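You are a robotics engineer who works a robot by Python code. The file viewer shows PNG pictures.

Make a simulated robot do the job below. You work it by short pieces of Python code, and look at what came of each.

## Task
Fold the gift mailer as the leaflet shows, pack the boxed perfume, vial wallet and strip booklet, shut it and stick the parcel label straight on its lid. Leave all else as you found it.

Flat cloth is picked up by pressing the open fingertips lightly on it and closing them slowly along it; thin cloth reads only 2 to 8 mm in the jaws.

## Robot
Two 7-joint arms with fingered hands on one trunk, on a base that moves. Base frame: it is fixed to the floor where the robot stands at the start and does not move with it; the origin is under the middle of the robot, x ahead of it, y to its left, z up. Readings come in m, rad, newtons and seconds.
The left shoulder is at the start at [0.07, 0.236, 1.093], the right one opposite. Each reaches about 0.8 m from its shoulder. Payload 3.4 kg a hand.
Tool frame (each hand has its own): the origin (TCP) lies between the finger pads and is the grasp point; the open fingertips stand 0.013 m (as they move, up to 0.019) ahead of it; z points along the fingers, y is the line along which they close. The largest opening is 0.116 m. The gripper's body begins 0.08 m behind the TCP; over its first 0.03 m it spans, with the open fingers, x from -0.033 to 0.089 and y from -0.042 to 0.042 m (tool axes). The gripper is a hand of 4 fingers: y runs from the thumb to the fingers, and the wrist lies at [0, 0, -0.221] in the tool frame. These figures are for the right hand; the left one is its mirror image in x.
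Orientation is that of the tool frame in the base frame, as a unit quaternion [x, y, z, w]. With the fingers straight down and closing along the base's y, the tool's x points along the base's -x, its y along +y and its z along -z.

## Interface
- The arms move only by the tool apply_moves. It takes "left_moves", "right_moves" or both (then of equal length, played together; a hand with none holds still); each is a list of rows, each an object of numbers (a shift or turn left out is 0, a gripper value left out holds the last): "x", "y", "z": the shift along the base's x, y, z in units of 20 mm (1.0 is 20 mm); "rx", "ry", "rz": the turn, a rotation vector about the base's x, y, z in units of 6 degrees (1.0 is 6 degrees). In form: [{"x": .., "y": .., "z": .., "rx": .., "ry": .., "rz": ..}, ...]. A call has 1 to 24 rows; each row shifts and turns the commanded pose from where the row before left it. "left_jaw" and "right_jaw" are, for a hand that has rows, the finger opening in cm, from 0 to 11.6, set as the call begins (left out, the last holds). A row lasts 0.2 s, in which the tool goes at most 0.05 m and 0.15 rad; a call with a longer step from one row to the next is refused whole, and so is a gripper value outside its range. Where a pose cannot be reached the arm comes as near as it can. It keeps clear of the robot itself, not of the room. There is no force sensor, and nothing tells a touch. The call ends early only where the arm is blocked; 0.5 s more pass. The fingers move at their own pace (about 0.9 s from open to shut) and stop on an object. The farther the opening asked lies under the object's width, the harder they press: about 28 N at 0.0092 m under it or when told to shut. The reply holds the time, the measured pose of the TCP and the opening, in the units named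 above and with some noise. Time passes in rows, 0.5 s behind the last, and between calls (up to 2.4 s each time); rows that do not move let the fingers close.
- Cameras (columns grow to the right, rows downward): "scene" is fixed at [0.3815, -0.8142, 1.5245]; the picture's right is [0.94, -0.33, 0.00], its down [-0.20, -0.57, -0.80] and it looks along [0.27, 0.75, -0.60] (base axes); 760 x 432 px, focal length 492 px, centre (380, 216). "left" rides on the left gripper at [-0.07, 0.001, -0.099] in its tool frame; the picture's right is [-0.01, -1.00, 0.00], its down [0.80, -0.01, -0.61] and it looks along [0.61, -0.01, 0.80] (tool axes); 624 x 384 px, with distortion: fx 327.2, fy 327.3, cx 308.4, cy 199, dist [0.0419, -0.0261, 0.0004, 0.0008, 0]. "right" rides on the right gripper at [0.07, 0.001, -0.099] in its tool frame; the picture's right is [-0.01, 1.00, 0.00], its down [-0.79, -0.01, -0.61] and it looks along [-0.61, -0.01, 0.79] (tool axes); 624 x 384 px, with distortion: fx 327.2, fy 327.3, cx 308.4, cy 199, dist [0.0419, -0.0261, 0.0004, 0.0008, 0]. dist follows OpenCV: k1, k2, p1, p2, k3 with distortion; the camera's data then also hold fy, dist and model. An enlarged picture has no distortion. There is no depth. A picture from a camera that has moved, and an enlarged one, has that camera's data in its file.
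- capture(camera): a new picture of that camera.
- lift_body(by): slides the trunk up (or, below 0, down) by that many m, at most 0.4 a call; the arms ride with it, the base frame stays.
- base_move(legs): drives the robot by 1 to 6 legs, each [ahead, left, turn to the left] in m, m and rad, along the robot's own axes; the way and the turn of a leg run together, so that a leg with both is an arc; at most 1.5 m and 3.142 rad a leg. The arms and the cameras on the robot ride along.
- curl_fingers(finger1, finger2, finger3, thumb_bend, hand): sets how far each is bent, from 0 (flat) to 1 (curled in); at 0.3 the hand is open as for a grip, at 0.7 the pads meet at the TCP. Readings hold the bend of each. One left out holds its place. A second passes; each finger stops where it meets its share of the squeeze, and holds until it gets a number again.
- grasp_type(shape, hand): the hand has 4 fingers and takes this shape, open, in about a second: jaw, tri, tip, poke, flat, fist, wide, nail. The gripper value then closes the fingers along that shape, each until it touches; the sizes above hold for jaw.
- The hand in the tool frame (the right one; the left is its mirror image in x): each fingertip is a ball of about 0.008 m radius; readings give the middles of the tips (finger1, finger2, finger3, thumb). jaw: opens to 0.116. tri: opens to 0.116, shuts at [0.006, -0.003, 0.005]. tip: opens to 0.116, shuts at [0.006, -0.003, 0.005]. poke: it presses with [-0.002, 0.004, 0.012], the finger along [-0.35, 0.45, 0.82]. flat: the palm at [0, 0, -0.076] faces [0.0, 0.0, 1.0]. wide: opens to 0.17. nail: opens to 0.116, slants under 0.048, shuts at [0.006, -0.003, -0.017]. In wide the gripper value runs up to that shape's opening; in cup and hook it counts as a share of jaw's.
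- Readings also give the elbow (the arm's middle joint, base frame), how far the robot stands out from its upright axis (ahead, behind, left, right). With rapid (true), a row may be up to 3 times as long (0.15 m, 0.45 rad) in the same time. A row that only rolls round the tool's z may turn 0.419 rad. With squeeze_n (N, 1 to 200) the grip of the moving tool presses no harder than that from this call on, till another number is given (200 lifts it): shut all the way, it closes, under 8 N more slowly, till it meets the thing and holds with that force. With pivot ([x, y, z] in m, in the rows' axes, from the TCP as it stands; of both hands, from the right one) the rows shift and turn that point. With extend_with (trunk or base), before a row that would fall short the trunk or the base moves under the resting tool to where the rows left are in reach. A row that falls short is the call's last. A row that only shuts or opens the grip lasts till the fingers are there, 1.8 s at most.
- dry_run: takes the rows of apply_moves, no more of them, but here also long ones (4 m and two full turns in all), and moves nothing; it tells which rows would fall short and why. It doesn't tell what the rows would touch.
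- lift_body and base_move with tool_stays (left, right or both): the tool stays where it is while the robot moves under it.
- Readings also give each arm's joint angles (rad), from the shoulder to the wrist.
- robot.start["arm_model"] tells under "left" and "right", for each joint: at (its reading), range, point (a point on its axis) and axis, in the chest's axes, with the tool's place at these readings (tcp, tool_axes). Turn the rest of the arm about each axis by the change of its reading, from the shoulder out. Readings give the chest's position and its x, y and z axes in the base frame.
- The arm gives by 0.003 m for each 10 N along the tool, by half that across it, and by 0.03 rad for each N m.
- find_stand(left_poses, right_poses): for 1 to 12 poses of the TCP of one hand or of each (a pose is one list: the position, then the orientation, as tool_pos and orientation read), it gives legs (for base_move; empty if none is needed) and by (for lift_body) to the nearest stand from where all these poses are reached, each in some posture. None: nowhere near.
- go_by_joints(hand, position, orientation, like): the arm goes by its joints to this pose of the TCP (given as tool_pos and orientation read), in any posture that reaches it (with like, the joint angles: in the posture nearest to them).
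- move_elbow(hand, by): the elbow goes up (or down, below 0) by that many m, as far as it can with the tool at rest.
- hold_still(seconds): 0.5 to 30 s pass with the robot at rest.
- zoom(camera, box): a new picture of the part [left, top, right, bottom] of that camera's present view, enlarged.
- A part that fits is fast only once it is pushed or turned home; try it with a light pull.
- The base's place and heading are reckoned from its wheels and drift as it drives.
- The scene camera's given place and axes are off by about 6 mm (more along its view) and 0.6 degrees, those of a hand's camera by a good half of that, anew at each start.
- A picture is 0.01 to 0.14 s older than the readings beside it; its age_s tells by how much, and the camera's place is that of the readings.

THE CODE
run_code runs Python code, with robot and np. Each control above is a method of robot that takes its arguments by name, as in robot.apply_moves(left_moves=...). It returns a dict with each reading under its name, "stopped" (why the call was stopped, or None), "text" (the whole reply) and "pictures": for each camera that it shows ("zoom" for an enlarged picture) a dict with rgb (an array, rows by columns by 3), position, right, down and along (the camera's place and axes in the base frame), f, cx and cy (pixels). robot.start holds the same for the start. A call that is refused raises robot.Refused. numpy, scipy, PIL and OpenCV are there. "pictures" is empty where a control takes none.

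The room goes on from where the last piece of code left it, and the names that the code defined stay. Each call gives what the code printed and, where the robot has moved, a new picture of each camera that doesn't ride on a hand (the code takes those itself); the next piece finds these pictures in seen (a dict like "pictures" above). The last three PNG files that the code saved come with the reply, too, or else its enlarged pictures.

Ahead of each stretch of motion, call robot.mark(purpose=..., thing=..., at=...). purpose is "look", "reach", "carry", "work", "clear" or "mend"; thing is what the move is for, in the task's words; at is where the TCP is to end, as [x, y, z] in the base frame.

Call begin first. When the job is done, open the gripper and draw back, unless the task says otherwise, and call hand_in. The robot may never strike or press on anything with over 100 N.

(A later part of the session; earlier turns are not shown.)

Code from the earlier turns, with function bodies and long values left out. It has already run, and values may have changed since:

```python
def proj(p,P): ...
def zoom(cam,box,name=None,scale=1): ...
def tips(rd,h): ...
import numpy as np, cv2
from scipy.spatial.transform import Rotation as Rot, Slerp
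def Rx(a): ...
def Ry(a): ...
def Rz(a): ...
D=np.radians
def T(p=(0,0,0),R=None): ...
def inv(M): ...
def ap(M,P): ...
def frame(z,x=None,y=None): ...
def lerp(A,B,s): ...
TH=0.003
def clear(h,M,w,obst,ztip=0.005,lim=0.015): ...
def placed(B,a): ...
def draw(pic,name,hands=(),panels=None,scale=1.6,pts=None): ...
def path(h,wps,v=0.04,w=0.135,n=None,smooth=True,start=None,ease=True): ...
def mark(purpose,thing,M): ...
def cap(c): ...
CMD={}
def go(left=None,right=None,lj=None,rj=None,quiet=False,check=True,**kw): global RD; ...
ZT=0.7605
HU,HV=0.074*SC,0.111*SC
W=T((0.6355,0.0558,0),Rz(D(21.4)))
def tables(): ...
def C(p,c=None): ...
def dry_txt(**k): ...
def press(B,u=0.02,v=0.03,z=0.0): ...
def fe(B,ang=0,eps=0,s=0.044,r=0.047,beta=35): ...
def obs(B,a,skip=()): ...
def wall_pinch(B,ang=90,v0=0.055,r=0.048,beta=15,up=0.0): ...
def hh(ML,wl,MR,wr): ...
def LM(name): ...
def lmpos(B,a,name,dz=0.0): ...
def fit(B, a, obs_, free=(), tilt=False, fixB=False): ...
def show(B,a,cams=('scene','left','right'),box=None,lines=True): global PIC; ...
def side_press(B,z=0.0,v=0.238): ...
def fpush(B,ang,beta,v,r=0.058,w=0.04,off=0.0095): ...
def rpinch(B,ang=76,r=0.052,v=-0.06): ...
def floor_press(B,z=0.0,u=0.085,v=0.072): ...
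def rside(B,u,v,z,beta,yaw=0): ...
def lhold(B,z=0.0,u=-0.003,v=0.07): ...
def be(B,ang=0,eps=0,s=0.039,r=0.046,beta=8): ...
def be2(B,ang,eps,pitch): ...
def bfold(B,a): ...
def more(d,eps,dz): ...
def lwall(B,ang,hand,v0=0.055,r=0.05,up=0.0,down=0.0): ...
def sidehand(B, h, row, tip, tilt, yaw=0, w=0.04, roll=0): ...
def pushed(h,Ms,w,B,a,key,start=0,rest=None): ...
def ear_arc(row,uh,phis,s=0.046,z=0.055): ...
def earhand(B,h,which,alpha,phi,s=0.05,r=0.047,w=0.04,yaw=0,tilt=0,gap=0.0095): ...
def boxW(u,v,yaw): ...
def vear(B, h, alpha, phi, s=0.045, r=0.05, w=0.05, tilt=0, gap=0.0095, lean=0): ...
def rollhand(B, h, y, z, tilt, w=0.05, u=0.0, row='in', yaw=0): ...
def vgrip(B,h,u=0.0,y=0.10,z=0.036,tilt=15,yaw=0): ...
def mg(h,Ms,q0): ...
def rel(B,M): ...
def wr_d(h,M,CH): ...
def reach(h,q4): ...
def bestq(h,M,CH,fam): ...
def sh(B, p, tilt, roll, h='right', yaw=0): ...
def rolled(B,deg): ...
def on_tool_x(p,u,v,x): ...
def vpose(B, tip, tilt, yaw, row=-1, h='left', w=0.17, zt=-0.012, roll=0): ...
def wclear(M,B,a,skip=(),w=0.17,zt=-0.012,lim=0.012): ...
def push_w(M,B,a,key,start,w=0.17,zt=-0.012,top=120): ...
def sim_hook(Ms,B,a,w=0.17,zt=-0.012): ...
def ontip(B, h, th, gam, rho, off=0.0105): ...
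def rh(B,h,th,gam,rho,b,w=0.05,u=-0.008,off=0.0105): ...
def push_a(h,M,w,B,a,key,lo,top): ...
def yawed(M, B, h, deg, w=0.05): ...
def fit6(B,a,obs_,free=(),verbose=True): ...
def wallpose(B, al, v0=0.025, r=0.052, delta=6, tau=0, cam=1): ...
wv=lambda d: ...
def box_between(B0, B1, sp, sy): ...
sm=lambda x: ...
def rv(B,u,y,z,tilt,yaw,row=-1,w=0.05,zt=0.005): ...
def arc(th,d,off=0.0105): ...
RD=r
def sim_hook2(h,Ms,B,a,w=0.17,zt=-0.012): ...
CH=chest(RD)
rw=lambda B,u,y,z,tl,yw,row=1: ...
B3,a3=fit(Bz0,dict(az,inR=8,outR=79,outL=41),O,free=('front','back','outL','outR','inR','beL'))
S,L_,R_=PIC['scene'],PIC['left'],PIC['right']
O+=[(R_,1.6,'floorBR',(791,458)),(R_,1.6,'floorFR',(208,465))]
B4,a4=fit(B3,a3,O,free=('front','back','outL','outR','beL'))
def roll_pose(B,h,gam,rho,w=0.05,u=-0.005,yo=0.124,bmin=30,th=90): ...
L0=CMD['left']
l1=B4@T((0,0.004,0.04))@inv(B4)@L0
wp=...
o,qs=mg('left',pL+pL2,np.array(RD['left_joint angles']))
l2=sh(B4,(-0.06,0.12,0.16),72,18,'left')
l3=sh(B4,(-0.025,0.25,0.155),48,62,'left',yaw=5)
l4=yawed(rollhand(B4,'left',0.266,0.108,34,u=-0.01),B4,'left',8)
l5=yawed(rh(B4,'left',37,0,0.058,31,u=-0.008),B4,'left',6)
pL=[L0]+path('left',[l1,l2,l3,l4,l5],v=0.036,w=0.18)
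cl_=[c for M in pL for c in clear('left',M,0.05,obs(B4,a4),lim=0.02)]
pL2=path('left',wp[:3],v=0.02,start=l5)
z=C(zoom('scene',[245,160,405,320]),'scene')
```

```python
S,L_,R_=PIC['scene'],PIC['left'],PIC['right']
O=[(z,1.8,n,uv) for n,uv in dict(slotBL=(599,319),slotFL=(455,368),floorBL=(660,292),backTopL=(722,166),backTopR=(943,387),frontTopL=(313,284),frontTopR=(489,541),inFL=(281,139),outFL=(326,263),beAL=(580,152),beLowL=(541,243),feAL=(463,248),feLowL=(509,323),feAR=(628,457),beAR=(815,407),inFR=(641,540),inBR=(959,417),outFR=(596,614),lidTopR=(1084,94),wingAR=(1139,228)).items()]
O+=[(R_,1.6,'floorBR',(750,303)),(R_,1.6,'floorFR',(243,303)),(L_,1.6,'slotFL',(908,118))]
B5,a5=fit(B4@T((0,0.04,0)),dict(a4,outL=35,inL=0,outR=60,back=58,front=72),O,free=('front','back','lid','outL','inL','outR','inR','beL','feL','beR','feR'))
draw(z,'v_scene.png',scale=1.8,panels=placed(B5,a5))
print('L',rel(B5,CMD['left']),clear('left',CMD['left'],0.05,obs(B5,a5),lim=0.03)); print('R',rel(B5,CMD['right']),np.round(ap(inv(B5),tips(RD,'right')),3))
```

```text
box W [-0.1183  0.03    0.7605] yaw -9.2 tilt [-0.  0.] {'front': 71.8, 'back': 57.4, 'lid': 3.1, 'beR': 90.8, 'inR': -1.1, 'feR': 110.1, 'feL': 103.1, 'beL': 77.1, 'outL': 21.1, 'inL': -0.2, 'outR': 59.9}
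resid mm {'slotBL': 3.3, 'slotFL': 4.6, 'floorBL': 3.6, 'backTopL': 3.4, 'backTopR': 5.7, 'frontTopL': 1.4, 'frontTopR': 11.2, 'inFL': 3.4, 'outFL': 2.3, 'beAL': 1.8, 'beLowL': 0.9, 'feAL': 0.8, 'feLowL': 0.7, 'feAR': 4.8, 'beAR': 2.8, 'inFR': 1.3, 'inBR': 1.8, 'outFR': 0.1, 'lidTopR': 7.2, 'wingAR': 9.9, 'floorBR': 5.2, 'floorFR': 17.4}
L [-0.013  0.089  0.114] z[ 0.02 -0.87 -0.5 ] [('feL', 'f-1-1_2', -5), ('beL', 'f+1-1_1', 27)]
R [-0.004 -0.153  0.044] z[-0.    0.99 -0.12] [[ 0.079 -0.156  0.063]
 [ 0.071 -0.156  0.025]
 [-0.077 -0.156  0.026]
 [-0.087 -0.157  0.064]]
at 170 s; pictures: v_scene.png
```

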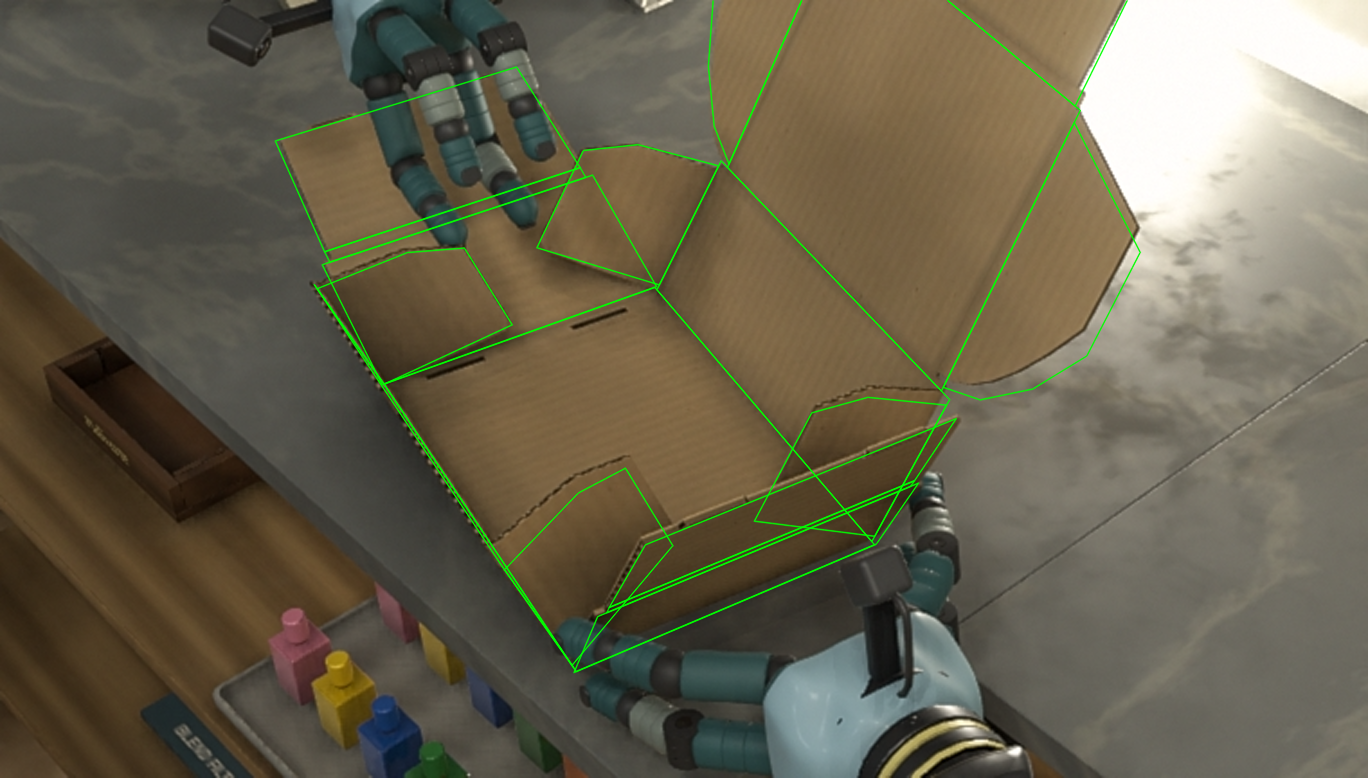

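```python
B5,a5=fit6(B5,a5,O,free=('front','back','lid','outL','inL','outR','inR','beL','feL','beR','feR'))
draw(z,'v_scene.png',scale=1.8,panels=placed(B5,a5))
print('L',rel(B5,CMD['left']),clear('left',CMD['left'],0.05,obs(B5,a5),lim=0.03)); print('R',rel(B5,CMD['right']),np.round(ap(inv(B5),tips(RD,'right')),3))
for n in ('floorBL','floorBR','floorFL','floorFR','inBL','inFL'): print(n,np.round(ap(inv(W),lmpos(B5,a5,n))-[0,0,ZT],3))
```

```text
box W [-0.1217  0.0254  0.0061] yaw/pitch/roll [-10.    0.5  -3. ] {'front': 71.9, 'back': 57.9, 'lid': -0.0, 'beR': 83.4, 'inR': 3.6, 'feR': 104.3, 'feL': 103.3, 'beL': 73.4, 'outL': 26.9, 'inL': -3.7, 'outR': 53.1}
resid [('slotBL', 1.1), ('slotFL', 1.2), ('floorBL', 2.1), ('backTopL', 0.5), ('backTopR', 0.8), ('frontTopL', 0.7), ('frontTopR', 1.6), ('inFL', 0.5), ('outFL', 0.7), ('beAL', 1.0), ('beLowL', 1.3), ('feAL', 0.5), ('feLowL', 0.6), ('feAR', 0.3), ('beAR', 0.7), ('inFR', 0.1), ('inBR', 0.1), ('outFR', 0.9), ('lidTopR', 0.6), ('wingAR', 0.7), ('floorBR', 4.9), ('floorFR', 7.7), ('slotFL', 2.9)]
L [-0.013  0.088  0.113] z[ 0.03 -0.84 -0.54] [('feL', 'f-1-1_2', -5), ('beL', 'f+1-1_1', 28)]
R [ 0.   -0.15  0.03] z[-0.01  1.   -0.07] [[ 0.083 -0.152  0.05 ]
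 [ 0.075 -0.151  0.011]
 [-0.072 -0.153  0.011]
 [-0.083 -0.156  0.049]]
floorBL [-0.029  0.124  0.001]
floorBR [-0.068 -0.099  0.013]
floorFL [-0.176  0.15   0.002]
floorFR [-0.215 -0.073  0.014]
inBL [-0.008  0.273  0.061]
inFL [-0.143  0.297  0.063]
at 170 s; pictures: v_scene.png
```

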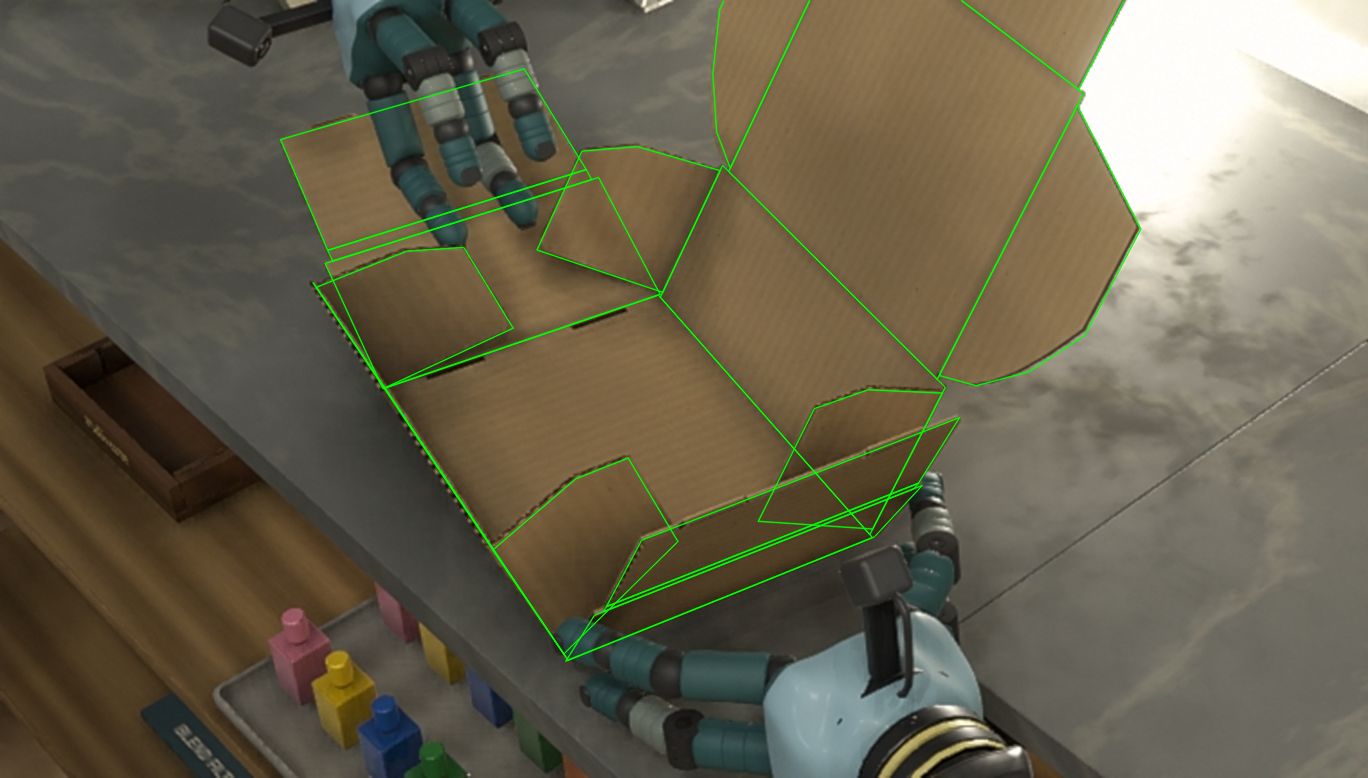

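```python
Pl=ap(B5,[0,0.1145,0]); yw5=Rot.from_matrix((inv(W)@B5)[:3,:3]).as_euler('ZYX')[0]
B6=T([Pl[0],Pl[1],ZT],W[:3,:3]@Rz(yw5))@T((0,-0.1145,0)); a6=dict(a5,feL=90,inL=0,lid=0)
def earpt(a,which,side,r,s):
    k=1 if which=='back' else -1; al=D(a[which]); ph=D(a[which[0]+'e'+side]); sd=1 if side=='L' else -1
    er=np.array([k*np.cos(al),0,np.sin(al)]); n=np.array([-k*np.sin(al),0,np.cos(al)])
    return np.array([k*HU,sd*HV,TH/2])+r*er+s*(np.cos(ph)*np.array([0,sd,0.])+np.sin(ph)*n)
def twoear(B,P,lean=3,yaw=0,tilt=0):
    # left hand upright, camera toward the robot; P: the middle of the rear pair's tips
    R=Rz(D(yaw))@Ry(D(-lean))@Rx(D(-tilt))@frame((0,0,-1),x=(1,0,0)); return B@T(np.array(P)-R@[0.019,0,0.004],R)
Pb=earpt(a6,'back','L',0.046,0.058); print(Pb)
E0=twoear(B6,Pb,yaw=-8); Eu=T((0,0,0.04))@twoear(B6,Pb+[-0.006,-0.003,0],yaw=-6,tilt=6)
e1=lerp(CMD['left'],Eu,0.35); e1[:3,3]=ap(B6,[-0.004,0.106,0.135])
pL=path('left',[e1,Eu,E0],v=0.02,w=0.14)
for M in pL: print(rel(B6,M),round(wr_d('left',M,CH),3),clear('left',M,0.04,obs(B6,a6),lim=0.016))
Rl=B6@inv(B5)@CMD['right']; Rl[:3,:3]=CMD['right'][:3,:3]; Rl[:3,3]=CMD['right'][:3,3]+[0,0,-0.0135]
print(clear('right',Rl,0.145,tables(),ztip=-0.004,lim=0.02))
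print(dry_txt(left=pL))
```

```text
[0.05205118 0.12852945 0.07002236]
[-0.011  0.097  0.122] z[ 0.02 -0.82 -0.57] 0.385 [('feL', 'f-1-1_2', 7)]
[-0.007  0.102  0.132] z[ 0.02 -0.74 -0.67] 0.38 []
[-0.003  0.107  0.135] z[ 0.02 -0.65 -0.76] 0.378 []
[0.002 0.112 0.134] z[ 0.02 -0.54 -0.84] 0.38 []
[0.008 0.117 0.131] z[ 0.02 -0.42 -0.91] 0.383 []
[0.016 0.121 0.126] z[ 0.03 -0.3  -0.95] 0.389 []
[0.023 0.126 0.118] z[ 0.04 -0.17 -0.98] 0.395 []
[0.029 0.129 0.103] z[ 0.04 -0.07 -1.  ] 0.4 [('beL', 'f+1-1_2', 15)]
[0.032 0.13  0.084] z[ 0.05 -0.03 -1.  ] 0.403 [('beL', 'f+1-1_2', 16)]
[0.033 0.131 0.073] z[ 0.05 -0.01 -1.  ] 0.406 []
[('table', 'f-1-1_2', 4), ('table2', 'f-1+1_1', 5)]
every row is in reach
at 170 s; pictures: scene
```

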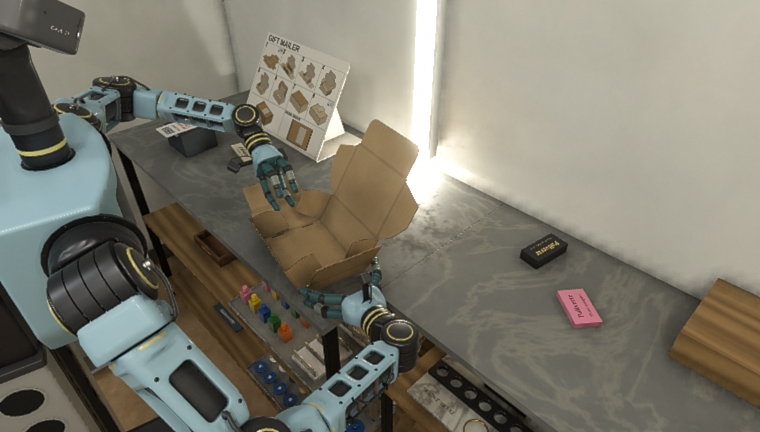

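```python
Rl=T((0,0,-0.012))@CMD['right']
mark('reach','gift mailer: left back ear',E0)
go(left=pL,right=path('right',[Rl],n=4),lj=0.04)
print(RD['right_fingertips'])
show(B6,a6,box=[245,160,405,320])
```

```text
left pos [0.5203 0.1709 0.8326] err mm [ 0.9  0.9 -0.9] deg [ 0.3  0.  -0.2] w 0.0395 q [ 1.53  0.82 -1.65  1.81  1.48 -1.44 -0.73]
right pos [ 0.5441 -0.1082  0.7957] err mm [1.3 1.5 3.5] deg [0.2 0.4 0.1] w 0.1438 q [ 0.3   0.7  -0.56  1.45  2.26 -1.22 -0.13]
t 172.7 stopped None chest z 1.0962
[[0.0188, 0.081, -0.0054], [-0.0191, 0.074, -0.0009], [-0.0194, -0.0744, -0.0008], [0.0181, -0.0816, -0.0058]]
at 173 s; pictures: scene, v_scene.png, v_left.png, v_right.png
```

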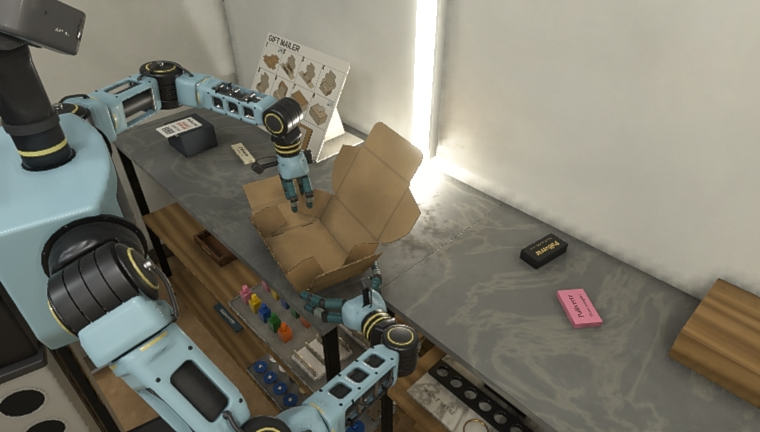

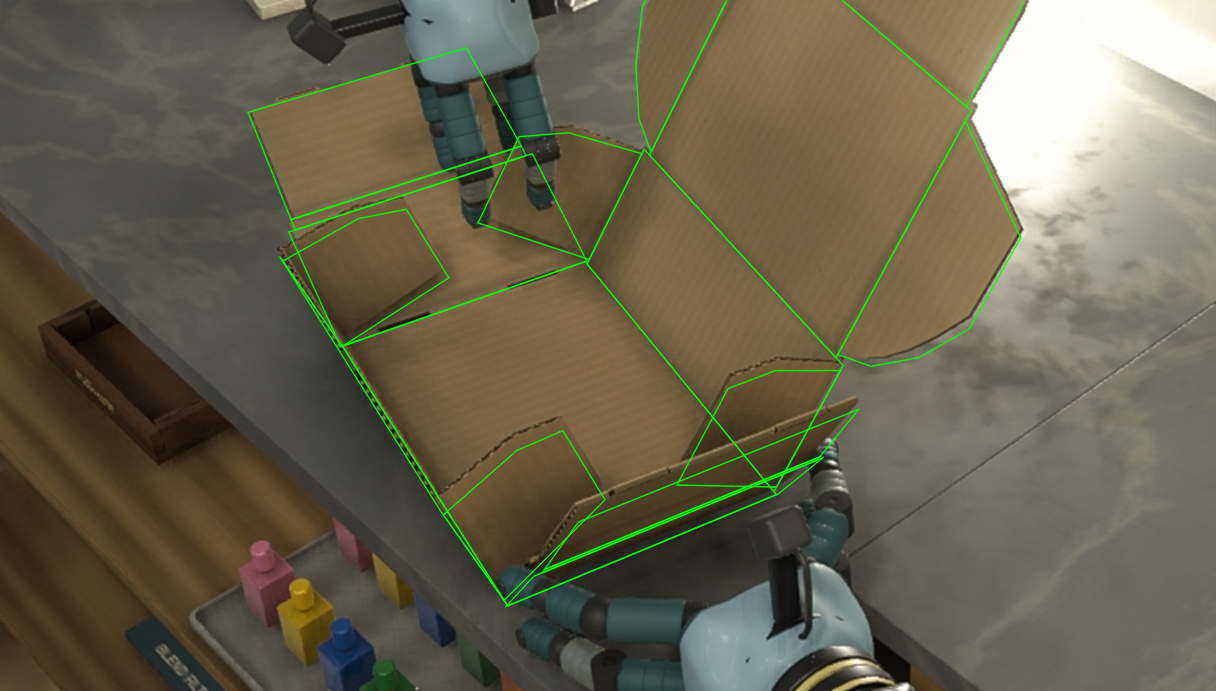

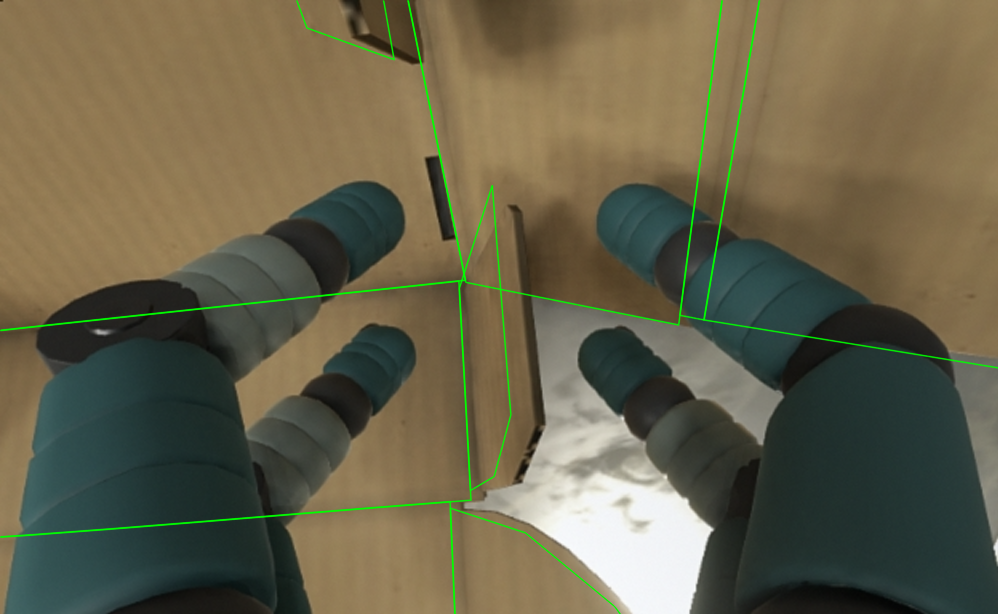

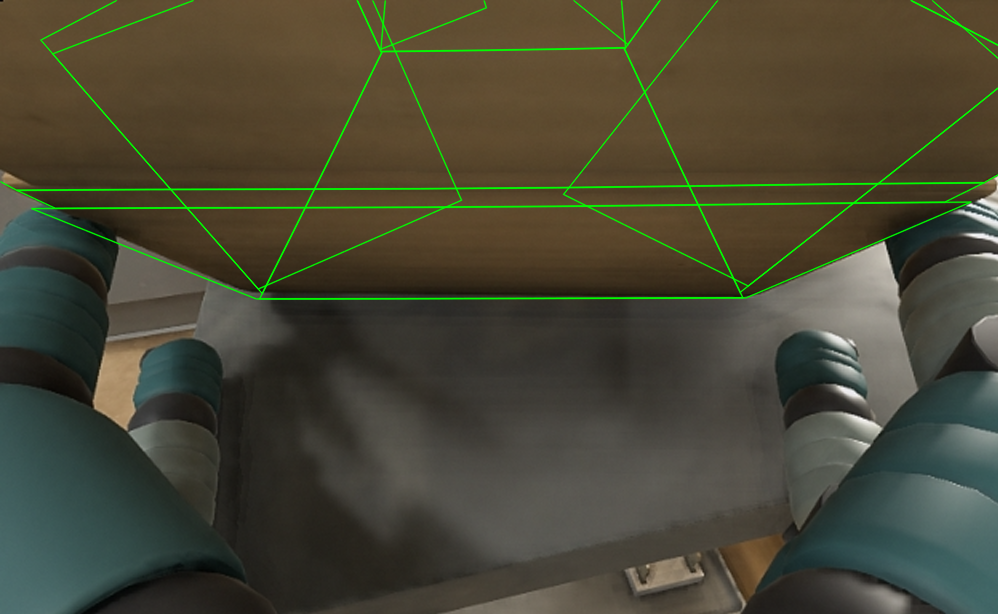

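```python
S,L_,R_=PIC['scene'],PIC['left'],PIC['right']
O=[(S,1.6,n,uv) for n,uv in dict(slotBL=(532,277),slotFL=(404,321),floorBL=(586,259),backTopL=(643,149),backTopR=(839,361),frontTopL=(279,249),frontTopR=(439,494),inFL=(249,110),feAL=(402,197),feLowL=(443,270),feAR=(559,417),beAR=(731,376),inFR=(576,506),inBR=(856,398),lidTopR=(976,104),wingAR=(1022,229)).items()]
O+=[(L_,1.6,'beLowL',(513,207)),(L_,1.6,'beAL',(538,428)),(L_,1.6,'beBL',(520,481)),(L_,1.6,'slotBL',(440,198)),(L_,1.6,'feLowL',(418,61)),(R_,1.6,'floorBR',(742,293)),(R_,1.6,'floorFR',(255,291))]
B7,a7=fit6(B6,a6,O,free=('front','back','outL','outR','beL','feL','beR','feR'))
tp=ap(inv(B7),tips(RD,'left')); print(np.round(tp,4))
P=placed(np.eye(4),a7)['beL'][0]; x=ap(inv(P),tp[1:3].mean(0)); print('bite r %.4f s %.4f off %.4f'%(x[0]-HU,x[1]-HV,x[2]))
draw(L_,'v_left.png',panels=placed(B7,a7))
```

```text
box W [-0.1213  0.0278  0.0026] yaw/pitch/roll [-10.2   0.7  -0.5] {'front': 72.3, 'back': 57.0, 'lid': 0.0, 'beR': 83.0, 'inR': 3.6, 'feR': 106.2, 'feL': 87.1, 'beL': 71.1, 'outL': 25.6, 'inL': 0.0, 'outR': 53.1}
resid [('slotBL', 2.6), ('slotFL', 2.0), ('floorBL', 0.8), ('backTopL', 2.1), ('backTopR', 2.1), ('frontTopL', 0.9), ('frontTopR', 1.5), ('inFL', 0.4), ('feAL', 1.7), ('feLowL', 2.4), ('feAR', 0.5), ('beAR', 1.3), ('inFR', 0.1), ('inBR', 0.5), ('lidTopR', 0.7), ('wingAR', 1.0), ('beLowL', 1.1), ('beAL', 0.8), ('beBL', 1.7), ('slotBL', 0.6), ('feLowL', 0.4), ('floorBR', 3.6), ('floorFR', 4.4)]
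[[0.0103 0.1041 0.0646]
 [0.0482 0.0986 0.0675]
 [0.0555 0.1537 0.0683]
 [0.0175 0.1592 0.0655]]
bite r 0.0433 s 0.0569 off 0.0045
at 173 s; pictures: v_left.png
```

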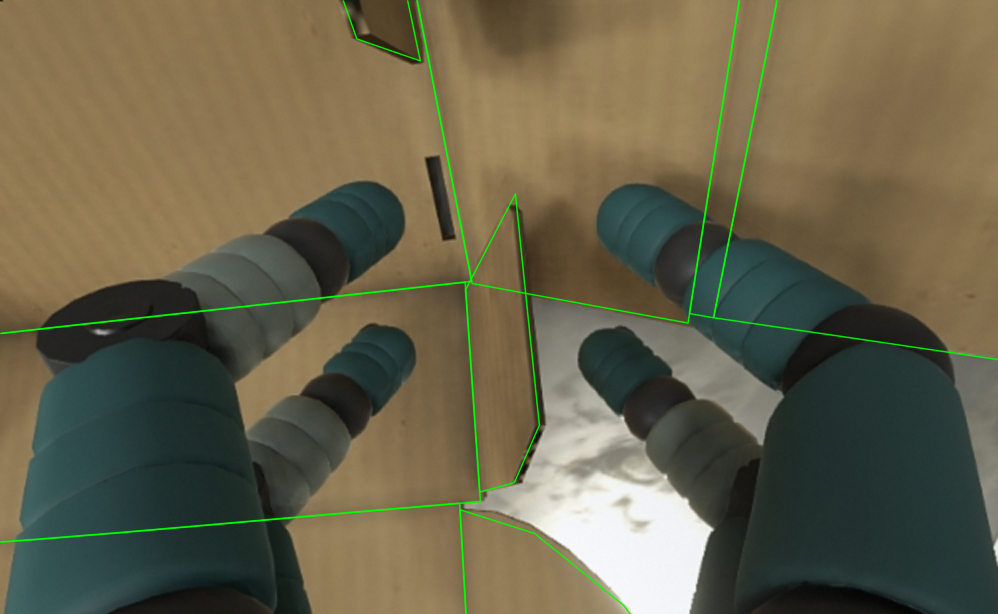

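```python
y7=Rot.from_matrix((inv(W)@B7)[:3,:3]).as_euler('ZYX')[0]; B7f=T([B7[0,3],B7[1,3],ZT],W[:3,:3]@Rz(y7))
mark('work','gift mailer: left back ear, to stand the back wall up',CMD['left'])
r=robot.curl_fingers(finger2=0.82,finger3=0.82,hand='left'); RD=r; print(r['left_fingertips'],r['left_bend'])
tpn=np.array(r['left_fingertips']); gap=abs(tpn[1,1]-tpn[2,1]); print('gap',gap)
pl=C(cap('left'),'left'); draw(pl,'v_left0.png')
P0=ap(inv(B7f)@CMD['left'],[0.019,0,0.004]); e0=earpt(a7,'back','L',0.0433,0.057); print(P0,e0)
off=P0-e0
wp=[]
for t in (0.33,0.66,1.0):
    a_=dict(back=57+35*t,beL=71+19*min(1,t*1.3)); P=earpt(a_,'back','L',0.0433,0.057)+off*[1,1-t,1-0.5*t]
    wp.append(twoear(B7f,P,lean=3+1*t,yaw=-8*(1-min(1,t*1.3))))
pL=path('left',wp,v=0.009,w=0.06); print(len(pL))
for M,t in zip(pL,np.linspace(0.1,1,len(pL))): print(rel(B7f,M),clear('left',M,0.04,obs(B7f,dict(a7,back=57+35*t),skip=('beL',)),lim=0.016))
```

```text
[[-0.0192, 0.0277, 0.0049], [0.0193, 0.0066, 0.0004], [0.0198, -0.0067, 0.0005], [-0.0197, -0.0279, 0.0047]] [0.56, 0.72, 0.72, 0.57]
gap 0.0133
[0.05162917 0.1261097  0.07002236] [0.05303096 0.13045435 0.06719029]
7
[0.028 0.127 0.072] z[ 0.05 -0.01 -1.  ] []
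[0.021 0.123 0.069] z[ 0.06 -0.01 -1.  ] []
[0.015 0.12  0.066] z[ 0.06 -0.   -1.  ] []
[0.009 0.116 0.062] z[ 0.06 -0.   -1.  ] []
[0.004 0.113 0.057] z[ 0.06 -0.   -1.  ] []
[-0.002  0.112  0.051] z[ 0.07 -0.   -1.  ] [('feL', 'f-1-1_2', 15)]
[-0.004  0.112  0.047] z[ 0.07  0.   -1.  ] [('feL', 'f-1-1_2', 15), ('outL', 'f-1-1_2', 15)]
at 174 s; pictures: scene, v_left0.png
```

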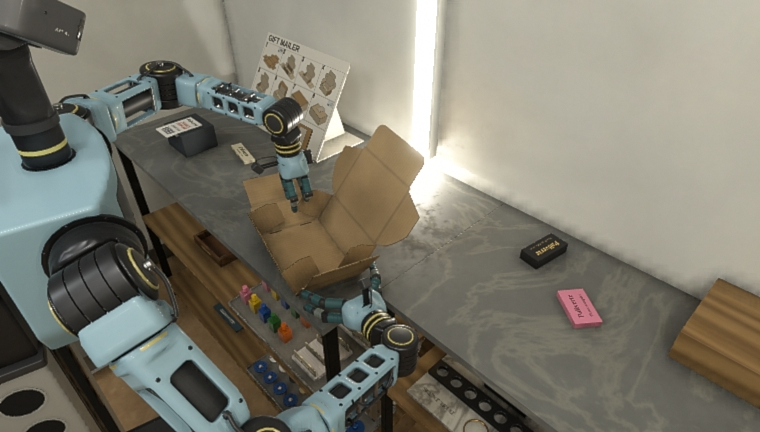

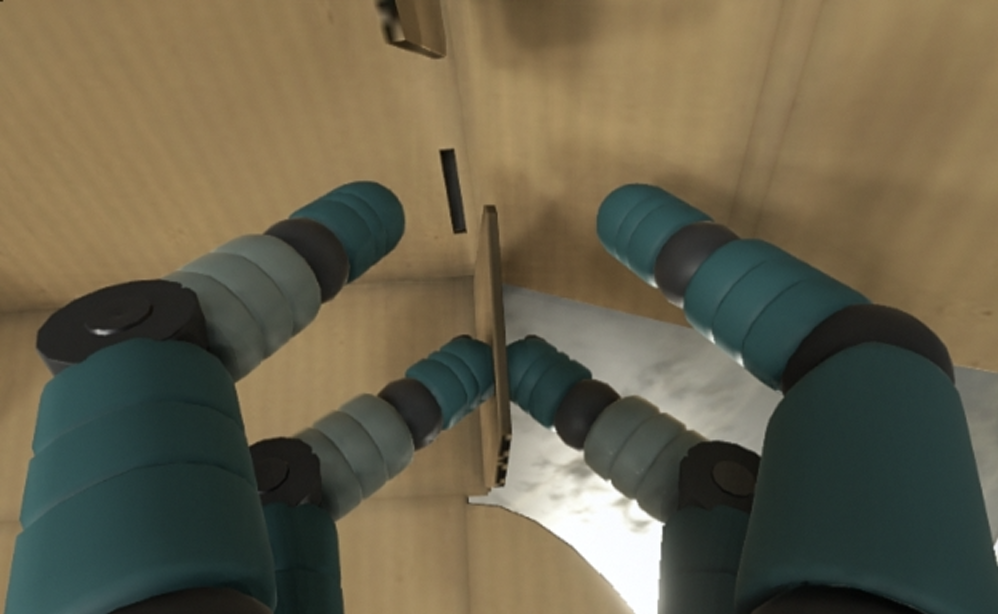

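```python
print(len(pL)); 
for M in pL: print(np.round(M[:3,3],4), np.round(M[:3,2],3))
print(np.round(CMD['left'],3)); print(np.round(CMD['right'],3))
print(a7); print(np.round(B7f,4))
print(tips(RD,'left'))
import inspect
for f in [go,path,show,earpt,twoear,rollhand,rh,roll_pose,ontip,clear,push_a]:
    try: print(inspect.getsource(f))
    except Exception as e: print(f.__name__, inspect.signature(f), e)
```

```text
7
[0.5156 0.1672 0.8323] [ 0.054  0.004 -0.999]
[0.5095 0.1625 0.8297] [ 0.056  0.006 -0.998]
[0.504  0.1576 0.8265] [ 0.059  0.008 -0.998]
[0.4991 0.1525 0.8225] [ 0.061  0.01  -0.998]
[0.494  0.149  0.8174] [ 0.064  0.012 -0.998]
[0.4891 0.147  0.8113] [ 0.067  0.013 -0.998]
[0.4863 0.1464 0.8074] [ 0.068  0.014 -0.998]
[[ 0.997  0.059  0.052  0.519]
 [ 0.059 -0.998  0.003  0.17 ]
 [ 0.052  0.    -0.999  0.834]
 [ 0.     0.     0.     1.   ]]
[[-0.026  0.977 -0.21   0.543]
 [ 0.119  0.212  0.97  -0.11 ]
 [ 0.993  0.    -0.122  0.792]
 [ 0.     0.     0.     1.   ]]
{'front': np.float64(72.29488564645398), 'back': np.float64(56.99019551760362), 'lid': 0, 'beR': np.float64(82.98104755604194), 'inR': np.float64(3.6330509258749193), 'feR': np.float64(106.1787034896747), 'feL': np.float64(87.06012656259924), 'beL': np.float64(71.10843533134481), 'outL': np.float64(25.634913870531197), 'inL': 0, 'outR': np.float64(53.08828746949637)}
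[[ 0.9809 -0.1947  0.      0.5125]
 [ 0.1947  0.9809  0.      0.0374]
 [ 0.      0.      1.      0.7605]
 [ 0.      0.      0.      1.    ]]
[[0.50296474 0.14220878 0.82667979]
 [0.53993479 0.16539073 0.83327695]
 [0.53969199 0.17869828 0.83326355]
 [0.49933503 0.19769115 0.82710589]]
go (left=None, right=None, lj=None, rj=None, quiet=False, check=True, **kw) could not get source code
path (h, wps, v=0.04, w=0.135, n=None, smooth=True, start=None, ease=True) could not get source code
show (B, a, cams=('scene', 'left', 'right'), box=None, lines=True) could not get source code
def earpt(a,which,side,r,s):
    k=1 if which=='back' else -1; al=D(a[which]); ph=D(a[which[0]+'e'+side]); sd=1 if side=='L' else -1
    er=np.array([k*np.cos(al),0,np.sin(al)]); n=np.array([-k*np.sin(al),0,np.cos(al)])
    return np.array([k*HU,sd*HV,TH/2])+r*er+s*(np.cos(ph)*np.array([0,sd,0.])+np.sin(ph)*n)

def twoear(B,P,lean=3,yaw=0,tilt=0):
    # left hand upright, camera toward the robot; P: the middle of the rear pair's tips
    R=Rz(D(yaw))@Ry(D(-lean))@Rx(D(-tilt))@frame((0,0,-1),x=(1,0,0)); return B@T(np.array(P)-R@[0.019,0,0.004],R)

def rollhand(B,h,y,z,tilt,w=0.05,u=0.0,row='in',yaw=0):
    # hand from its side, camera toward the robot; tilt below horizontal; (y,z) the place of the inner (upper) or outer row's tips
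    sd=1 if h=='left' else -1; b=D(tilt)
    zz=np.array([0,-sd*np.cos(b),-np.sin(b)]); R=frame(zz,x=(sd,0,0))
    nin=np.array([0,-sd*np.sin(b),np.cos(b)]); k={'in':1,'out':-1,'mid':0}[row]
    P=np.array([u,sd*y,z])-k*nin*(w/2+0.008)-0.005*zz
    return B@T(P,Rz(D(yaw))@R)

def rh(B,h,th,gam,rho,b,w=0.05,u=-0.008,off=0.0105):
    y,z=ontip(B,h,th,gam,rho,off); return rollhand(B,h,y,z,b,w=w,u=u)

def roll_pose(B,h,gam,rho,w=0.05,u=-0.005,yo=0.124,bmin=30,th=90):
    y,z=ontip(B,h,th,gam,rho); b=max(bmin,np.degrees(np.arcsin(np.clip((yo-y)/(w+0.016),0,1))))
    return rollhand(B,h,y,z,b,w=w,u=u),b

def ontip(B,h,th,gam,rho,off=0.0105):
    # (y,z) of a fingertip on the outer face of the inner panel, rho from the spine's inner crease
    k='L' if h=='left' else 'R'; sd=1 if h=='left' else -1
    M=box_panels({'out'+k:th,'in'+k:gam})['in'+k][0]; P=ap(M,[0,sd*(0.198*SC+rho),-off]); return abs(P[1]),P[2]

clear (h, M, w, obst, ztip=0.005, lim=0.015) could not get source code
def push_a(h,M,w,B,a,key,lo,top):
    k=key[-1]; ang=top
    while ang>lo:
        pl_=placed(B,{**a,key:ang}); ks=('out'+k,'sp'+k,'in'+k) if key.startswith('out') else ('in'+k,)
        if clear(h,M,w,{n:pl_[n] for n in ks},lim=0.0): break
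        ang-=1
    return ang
at 174 s; pictures: none, as the robot has not moved
```

```python
show(B7f,a7,('scene','left','right'),box=[245,160,405,320])
```

```text
at 174 s; pictures: v_scene.png, v_left.png, v_right.png
```

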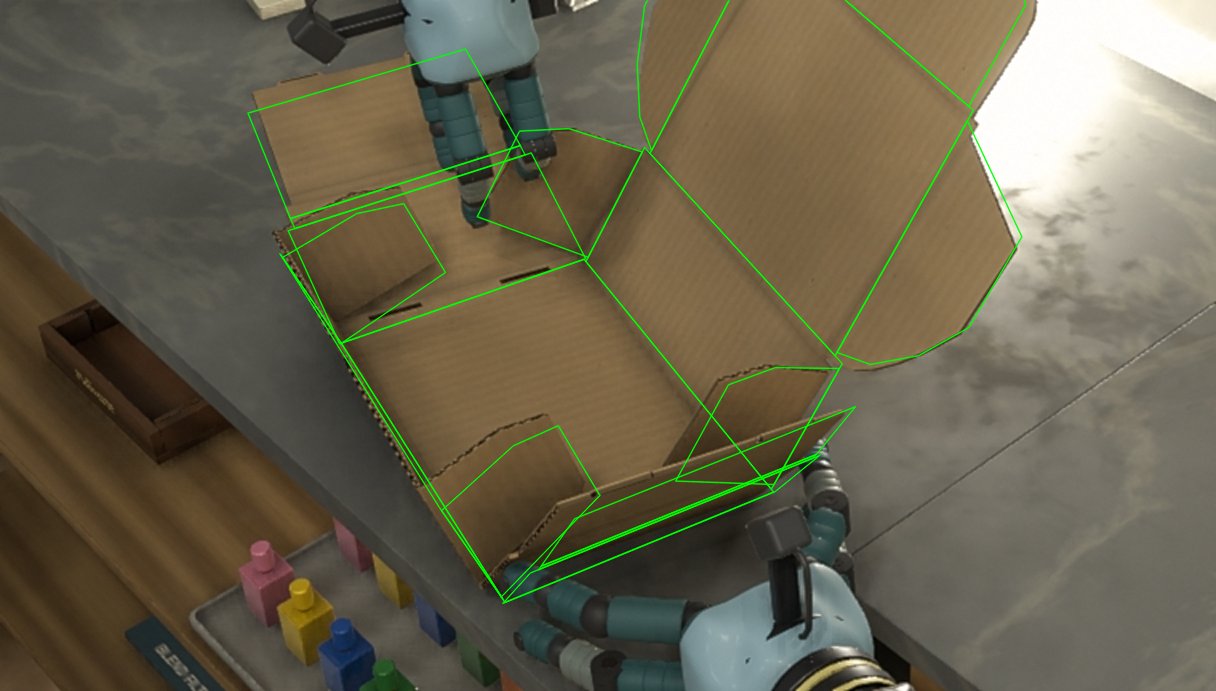

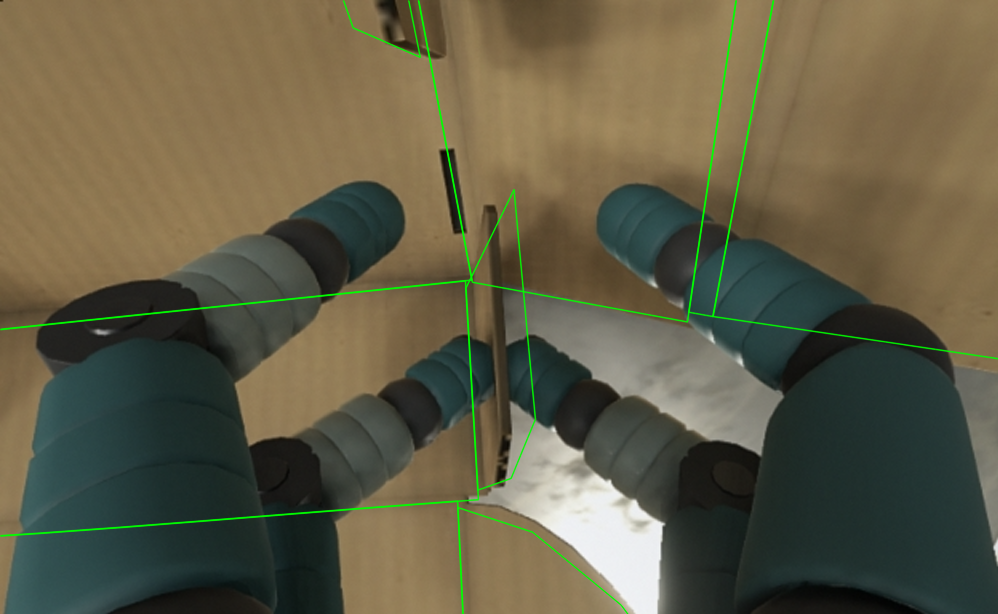

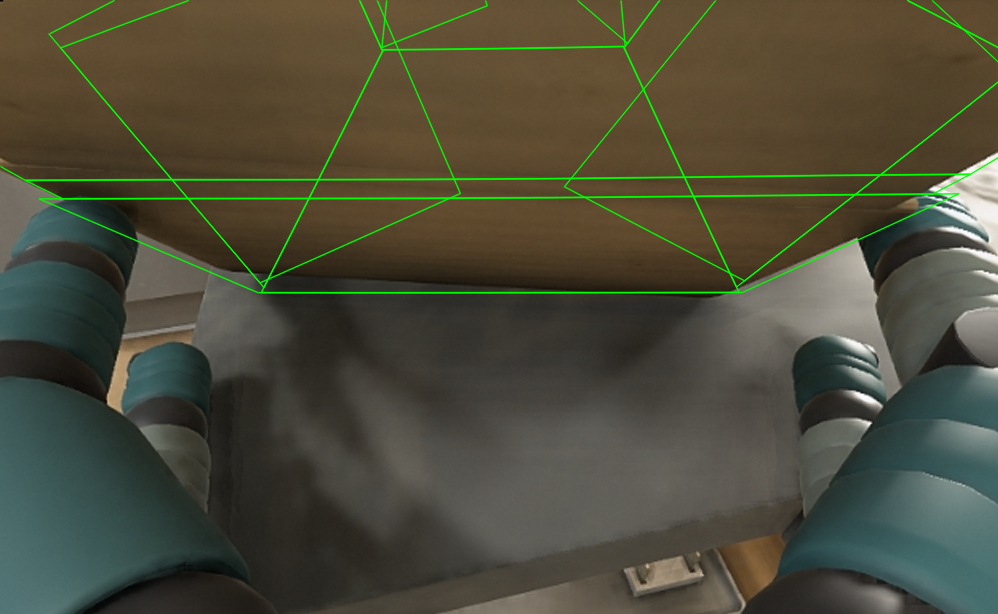

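```python
mark('work','gift mailer: stand the back wall by its left ear',pL[-1])
go(left=pL,squeeze_n=10)
a8=dict(a7); a8['back']=92; a8['beL']=88
show(B7f,a8,('scene','left','right'),box=[245,160,405,320])
print(tips(RD,'left'))
```

```text
left pos [0.4864 0.1443 0.8083] err mm [ 0.1 -2.1  0.9] deg [ 0.3 -0.   0. ] w 0.0406 q [ 1.48  0.83 -1.68  1.96  1.38 -1.41 -0.44]
t 176.1 stopped None chest z 1.0959
[[0.47335956 0.11349262 0.80191311]
 [0.50659849 0.14158709 0.80923324]
 [0.50449748 0.15472998 0.80923637]
 [0.4619999  0.16792064 0.80235942]]
at 176 s; pictures: scene, v_scene.png, v_left.png, v_right.png
```

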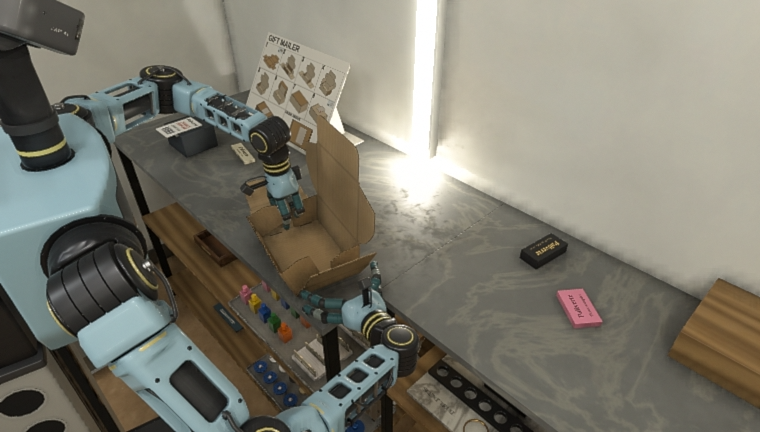

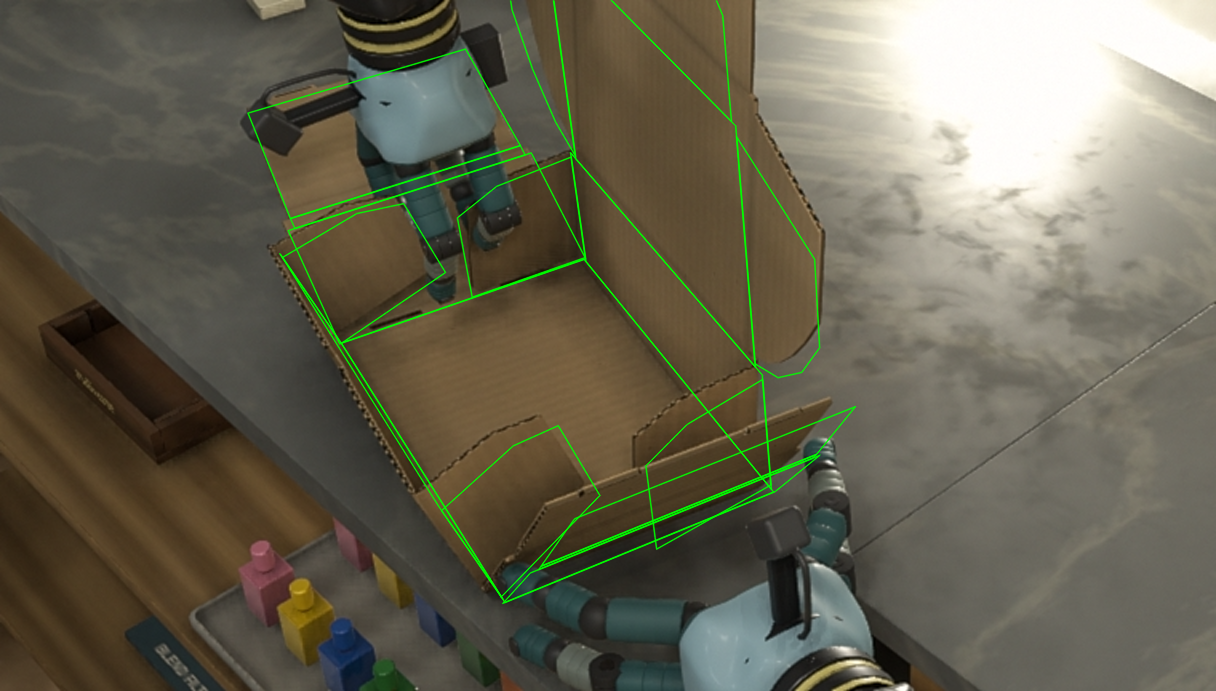

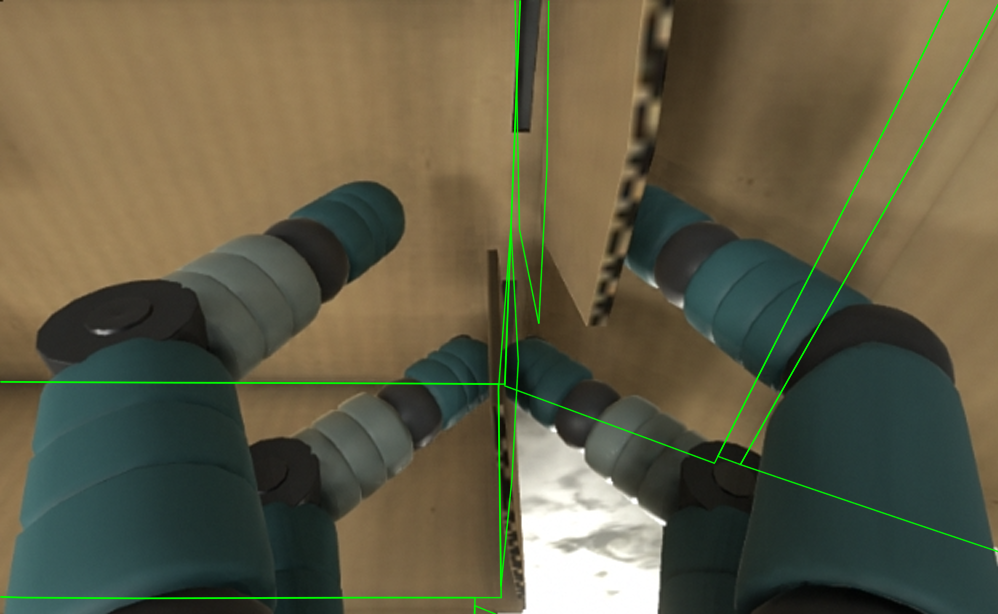

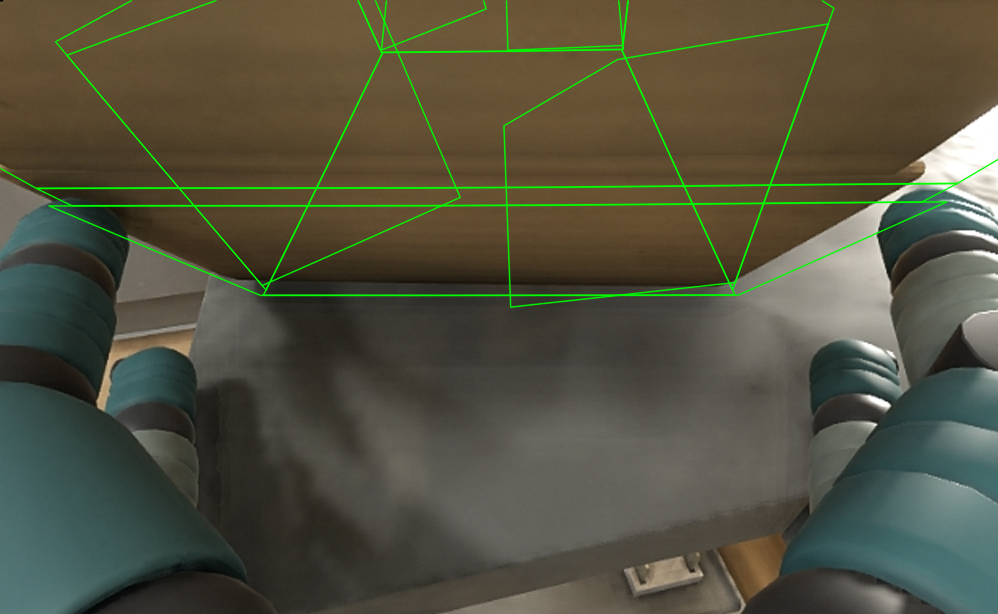

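```python
import inspect
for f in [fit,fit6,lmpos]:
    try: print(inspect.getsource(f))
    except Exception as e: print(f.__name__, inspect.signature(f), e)
for n in ['feAL','feBL','feLowL','beAL','beBL','beLowL','frontTopL','backTopL','floorFL','floorBL','slotFL','slotBL']:
    try:
        P=lmpos(B7f,a8,n); print(n,np.round(ap(inv(B7f),P),4),np.round(np.array(proj(PIC['scene'],P))*1.6),np.round(np.array(proj(PIC['left'],P))*1.6))
    except Exception as e: print(n,e)
print(RD.get('text','')[:1500])
from PIL import Image
for c in ['scene','left']:
    im=Image.fromarray(PIC[c]['rgb']); im.resize((int(im.width*1.6),int(im.height*1.6)),Image.LANCZOS).save(f'raw_{c}.png')
```

```text
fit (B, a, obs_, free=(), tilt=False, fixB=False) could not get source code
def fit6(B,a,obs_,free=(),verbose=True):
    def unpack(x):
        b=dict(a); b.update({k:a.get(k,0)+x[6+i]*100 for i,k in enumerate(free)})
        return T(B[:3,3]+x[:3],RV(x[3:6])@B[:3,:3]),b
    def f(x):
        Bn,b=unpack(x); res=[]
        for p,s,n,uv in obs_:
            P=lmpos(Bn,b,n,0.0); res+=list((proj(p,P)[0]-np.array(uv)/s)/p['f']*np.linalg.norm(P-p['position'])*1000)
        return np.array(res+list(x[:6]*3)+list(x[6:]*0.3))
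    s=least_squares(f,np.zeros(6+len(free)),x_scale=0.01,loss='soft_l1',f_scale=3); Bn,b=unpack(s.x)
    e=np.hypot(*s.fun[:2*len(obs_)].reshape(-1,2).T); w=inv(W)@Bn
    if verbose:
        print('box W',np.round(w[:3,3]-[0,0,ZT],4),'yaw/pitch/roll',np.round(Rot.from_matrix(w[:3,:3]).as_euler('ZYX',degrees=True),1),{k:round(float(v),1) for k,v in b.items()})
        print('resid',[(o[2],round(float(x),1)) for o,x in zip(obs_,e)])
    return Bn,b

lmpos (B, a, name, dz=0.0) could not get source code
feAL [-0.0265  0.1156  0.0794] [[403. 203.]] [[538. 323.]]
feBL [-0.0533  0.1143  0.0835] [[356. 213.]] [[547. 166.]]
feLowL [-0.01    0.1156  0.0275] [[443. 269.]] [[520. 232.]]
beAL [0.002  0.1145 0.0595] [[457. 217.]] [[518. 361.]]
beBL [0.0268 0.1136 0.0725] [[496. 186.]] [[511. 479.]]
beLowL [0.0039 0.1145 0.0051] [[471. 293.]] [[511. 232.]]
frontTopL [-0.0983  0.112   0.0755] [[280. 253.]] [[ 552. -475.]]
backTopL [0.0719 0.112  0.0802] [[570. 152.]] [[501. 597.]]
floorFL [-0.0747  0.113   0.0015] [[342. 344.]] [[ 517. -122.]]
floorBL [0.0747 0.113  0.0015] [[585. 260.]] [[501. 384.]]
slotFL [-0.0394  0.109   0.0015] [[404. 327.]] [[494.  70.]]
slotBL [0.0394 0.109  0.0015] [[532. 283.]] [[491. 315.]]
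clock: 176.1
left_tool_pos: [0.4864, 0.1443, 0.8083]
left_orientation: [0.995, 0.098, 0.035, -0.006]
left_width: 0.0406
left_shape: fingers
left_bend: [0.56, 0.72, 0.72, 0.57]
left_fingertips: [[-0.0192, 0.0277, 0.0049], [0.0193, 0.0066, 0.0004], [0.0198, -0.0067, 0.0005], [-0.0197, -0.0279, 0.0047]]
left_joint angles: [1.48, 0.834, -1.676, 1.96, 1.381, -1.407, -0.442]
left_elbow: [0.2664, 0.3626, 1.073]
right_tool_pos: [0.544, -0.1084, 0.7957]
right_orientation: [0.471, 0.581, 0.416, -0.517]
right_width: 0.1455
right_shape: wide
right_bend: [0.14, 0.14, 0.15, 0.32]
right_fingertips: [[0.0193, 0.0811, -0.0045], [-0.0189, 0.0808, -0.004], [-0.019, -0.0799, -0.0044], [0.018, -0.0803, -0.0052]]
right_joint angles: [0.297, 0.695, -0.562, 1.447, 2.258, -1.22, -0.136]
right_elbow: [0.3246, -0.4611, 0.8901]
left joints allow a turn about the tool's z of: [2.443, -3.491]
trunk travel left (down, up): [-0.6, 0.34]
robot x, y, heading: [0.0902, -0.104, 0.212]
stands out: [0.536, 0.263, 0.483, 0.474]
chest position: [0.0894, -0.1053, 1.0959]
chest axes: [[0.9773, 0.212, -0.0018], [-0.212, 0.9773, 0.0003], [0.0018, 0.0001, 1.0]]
at 176 s; pictures: raw_scene.png, raw_left.png
```

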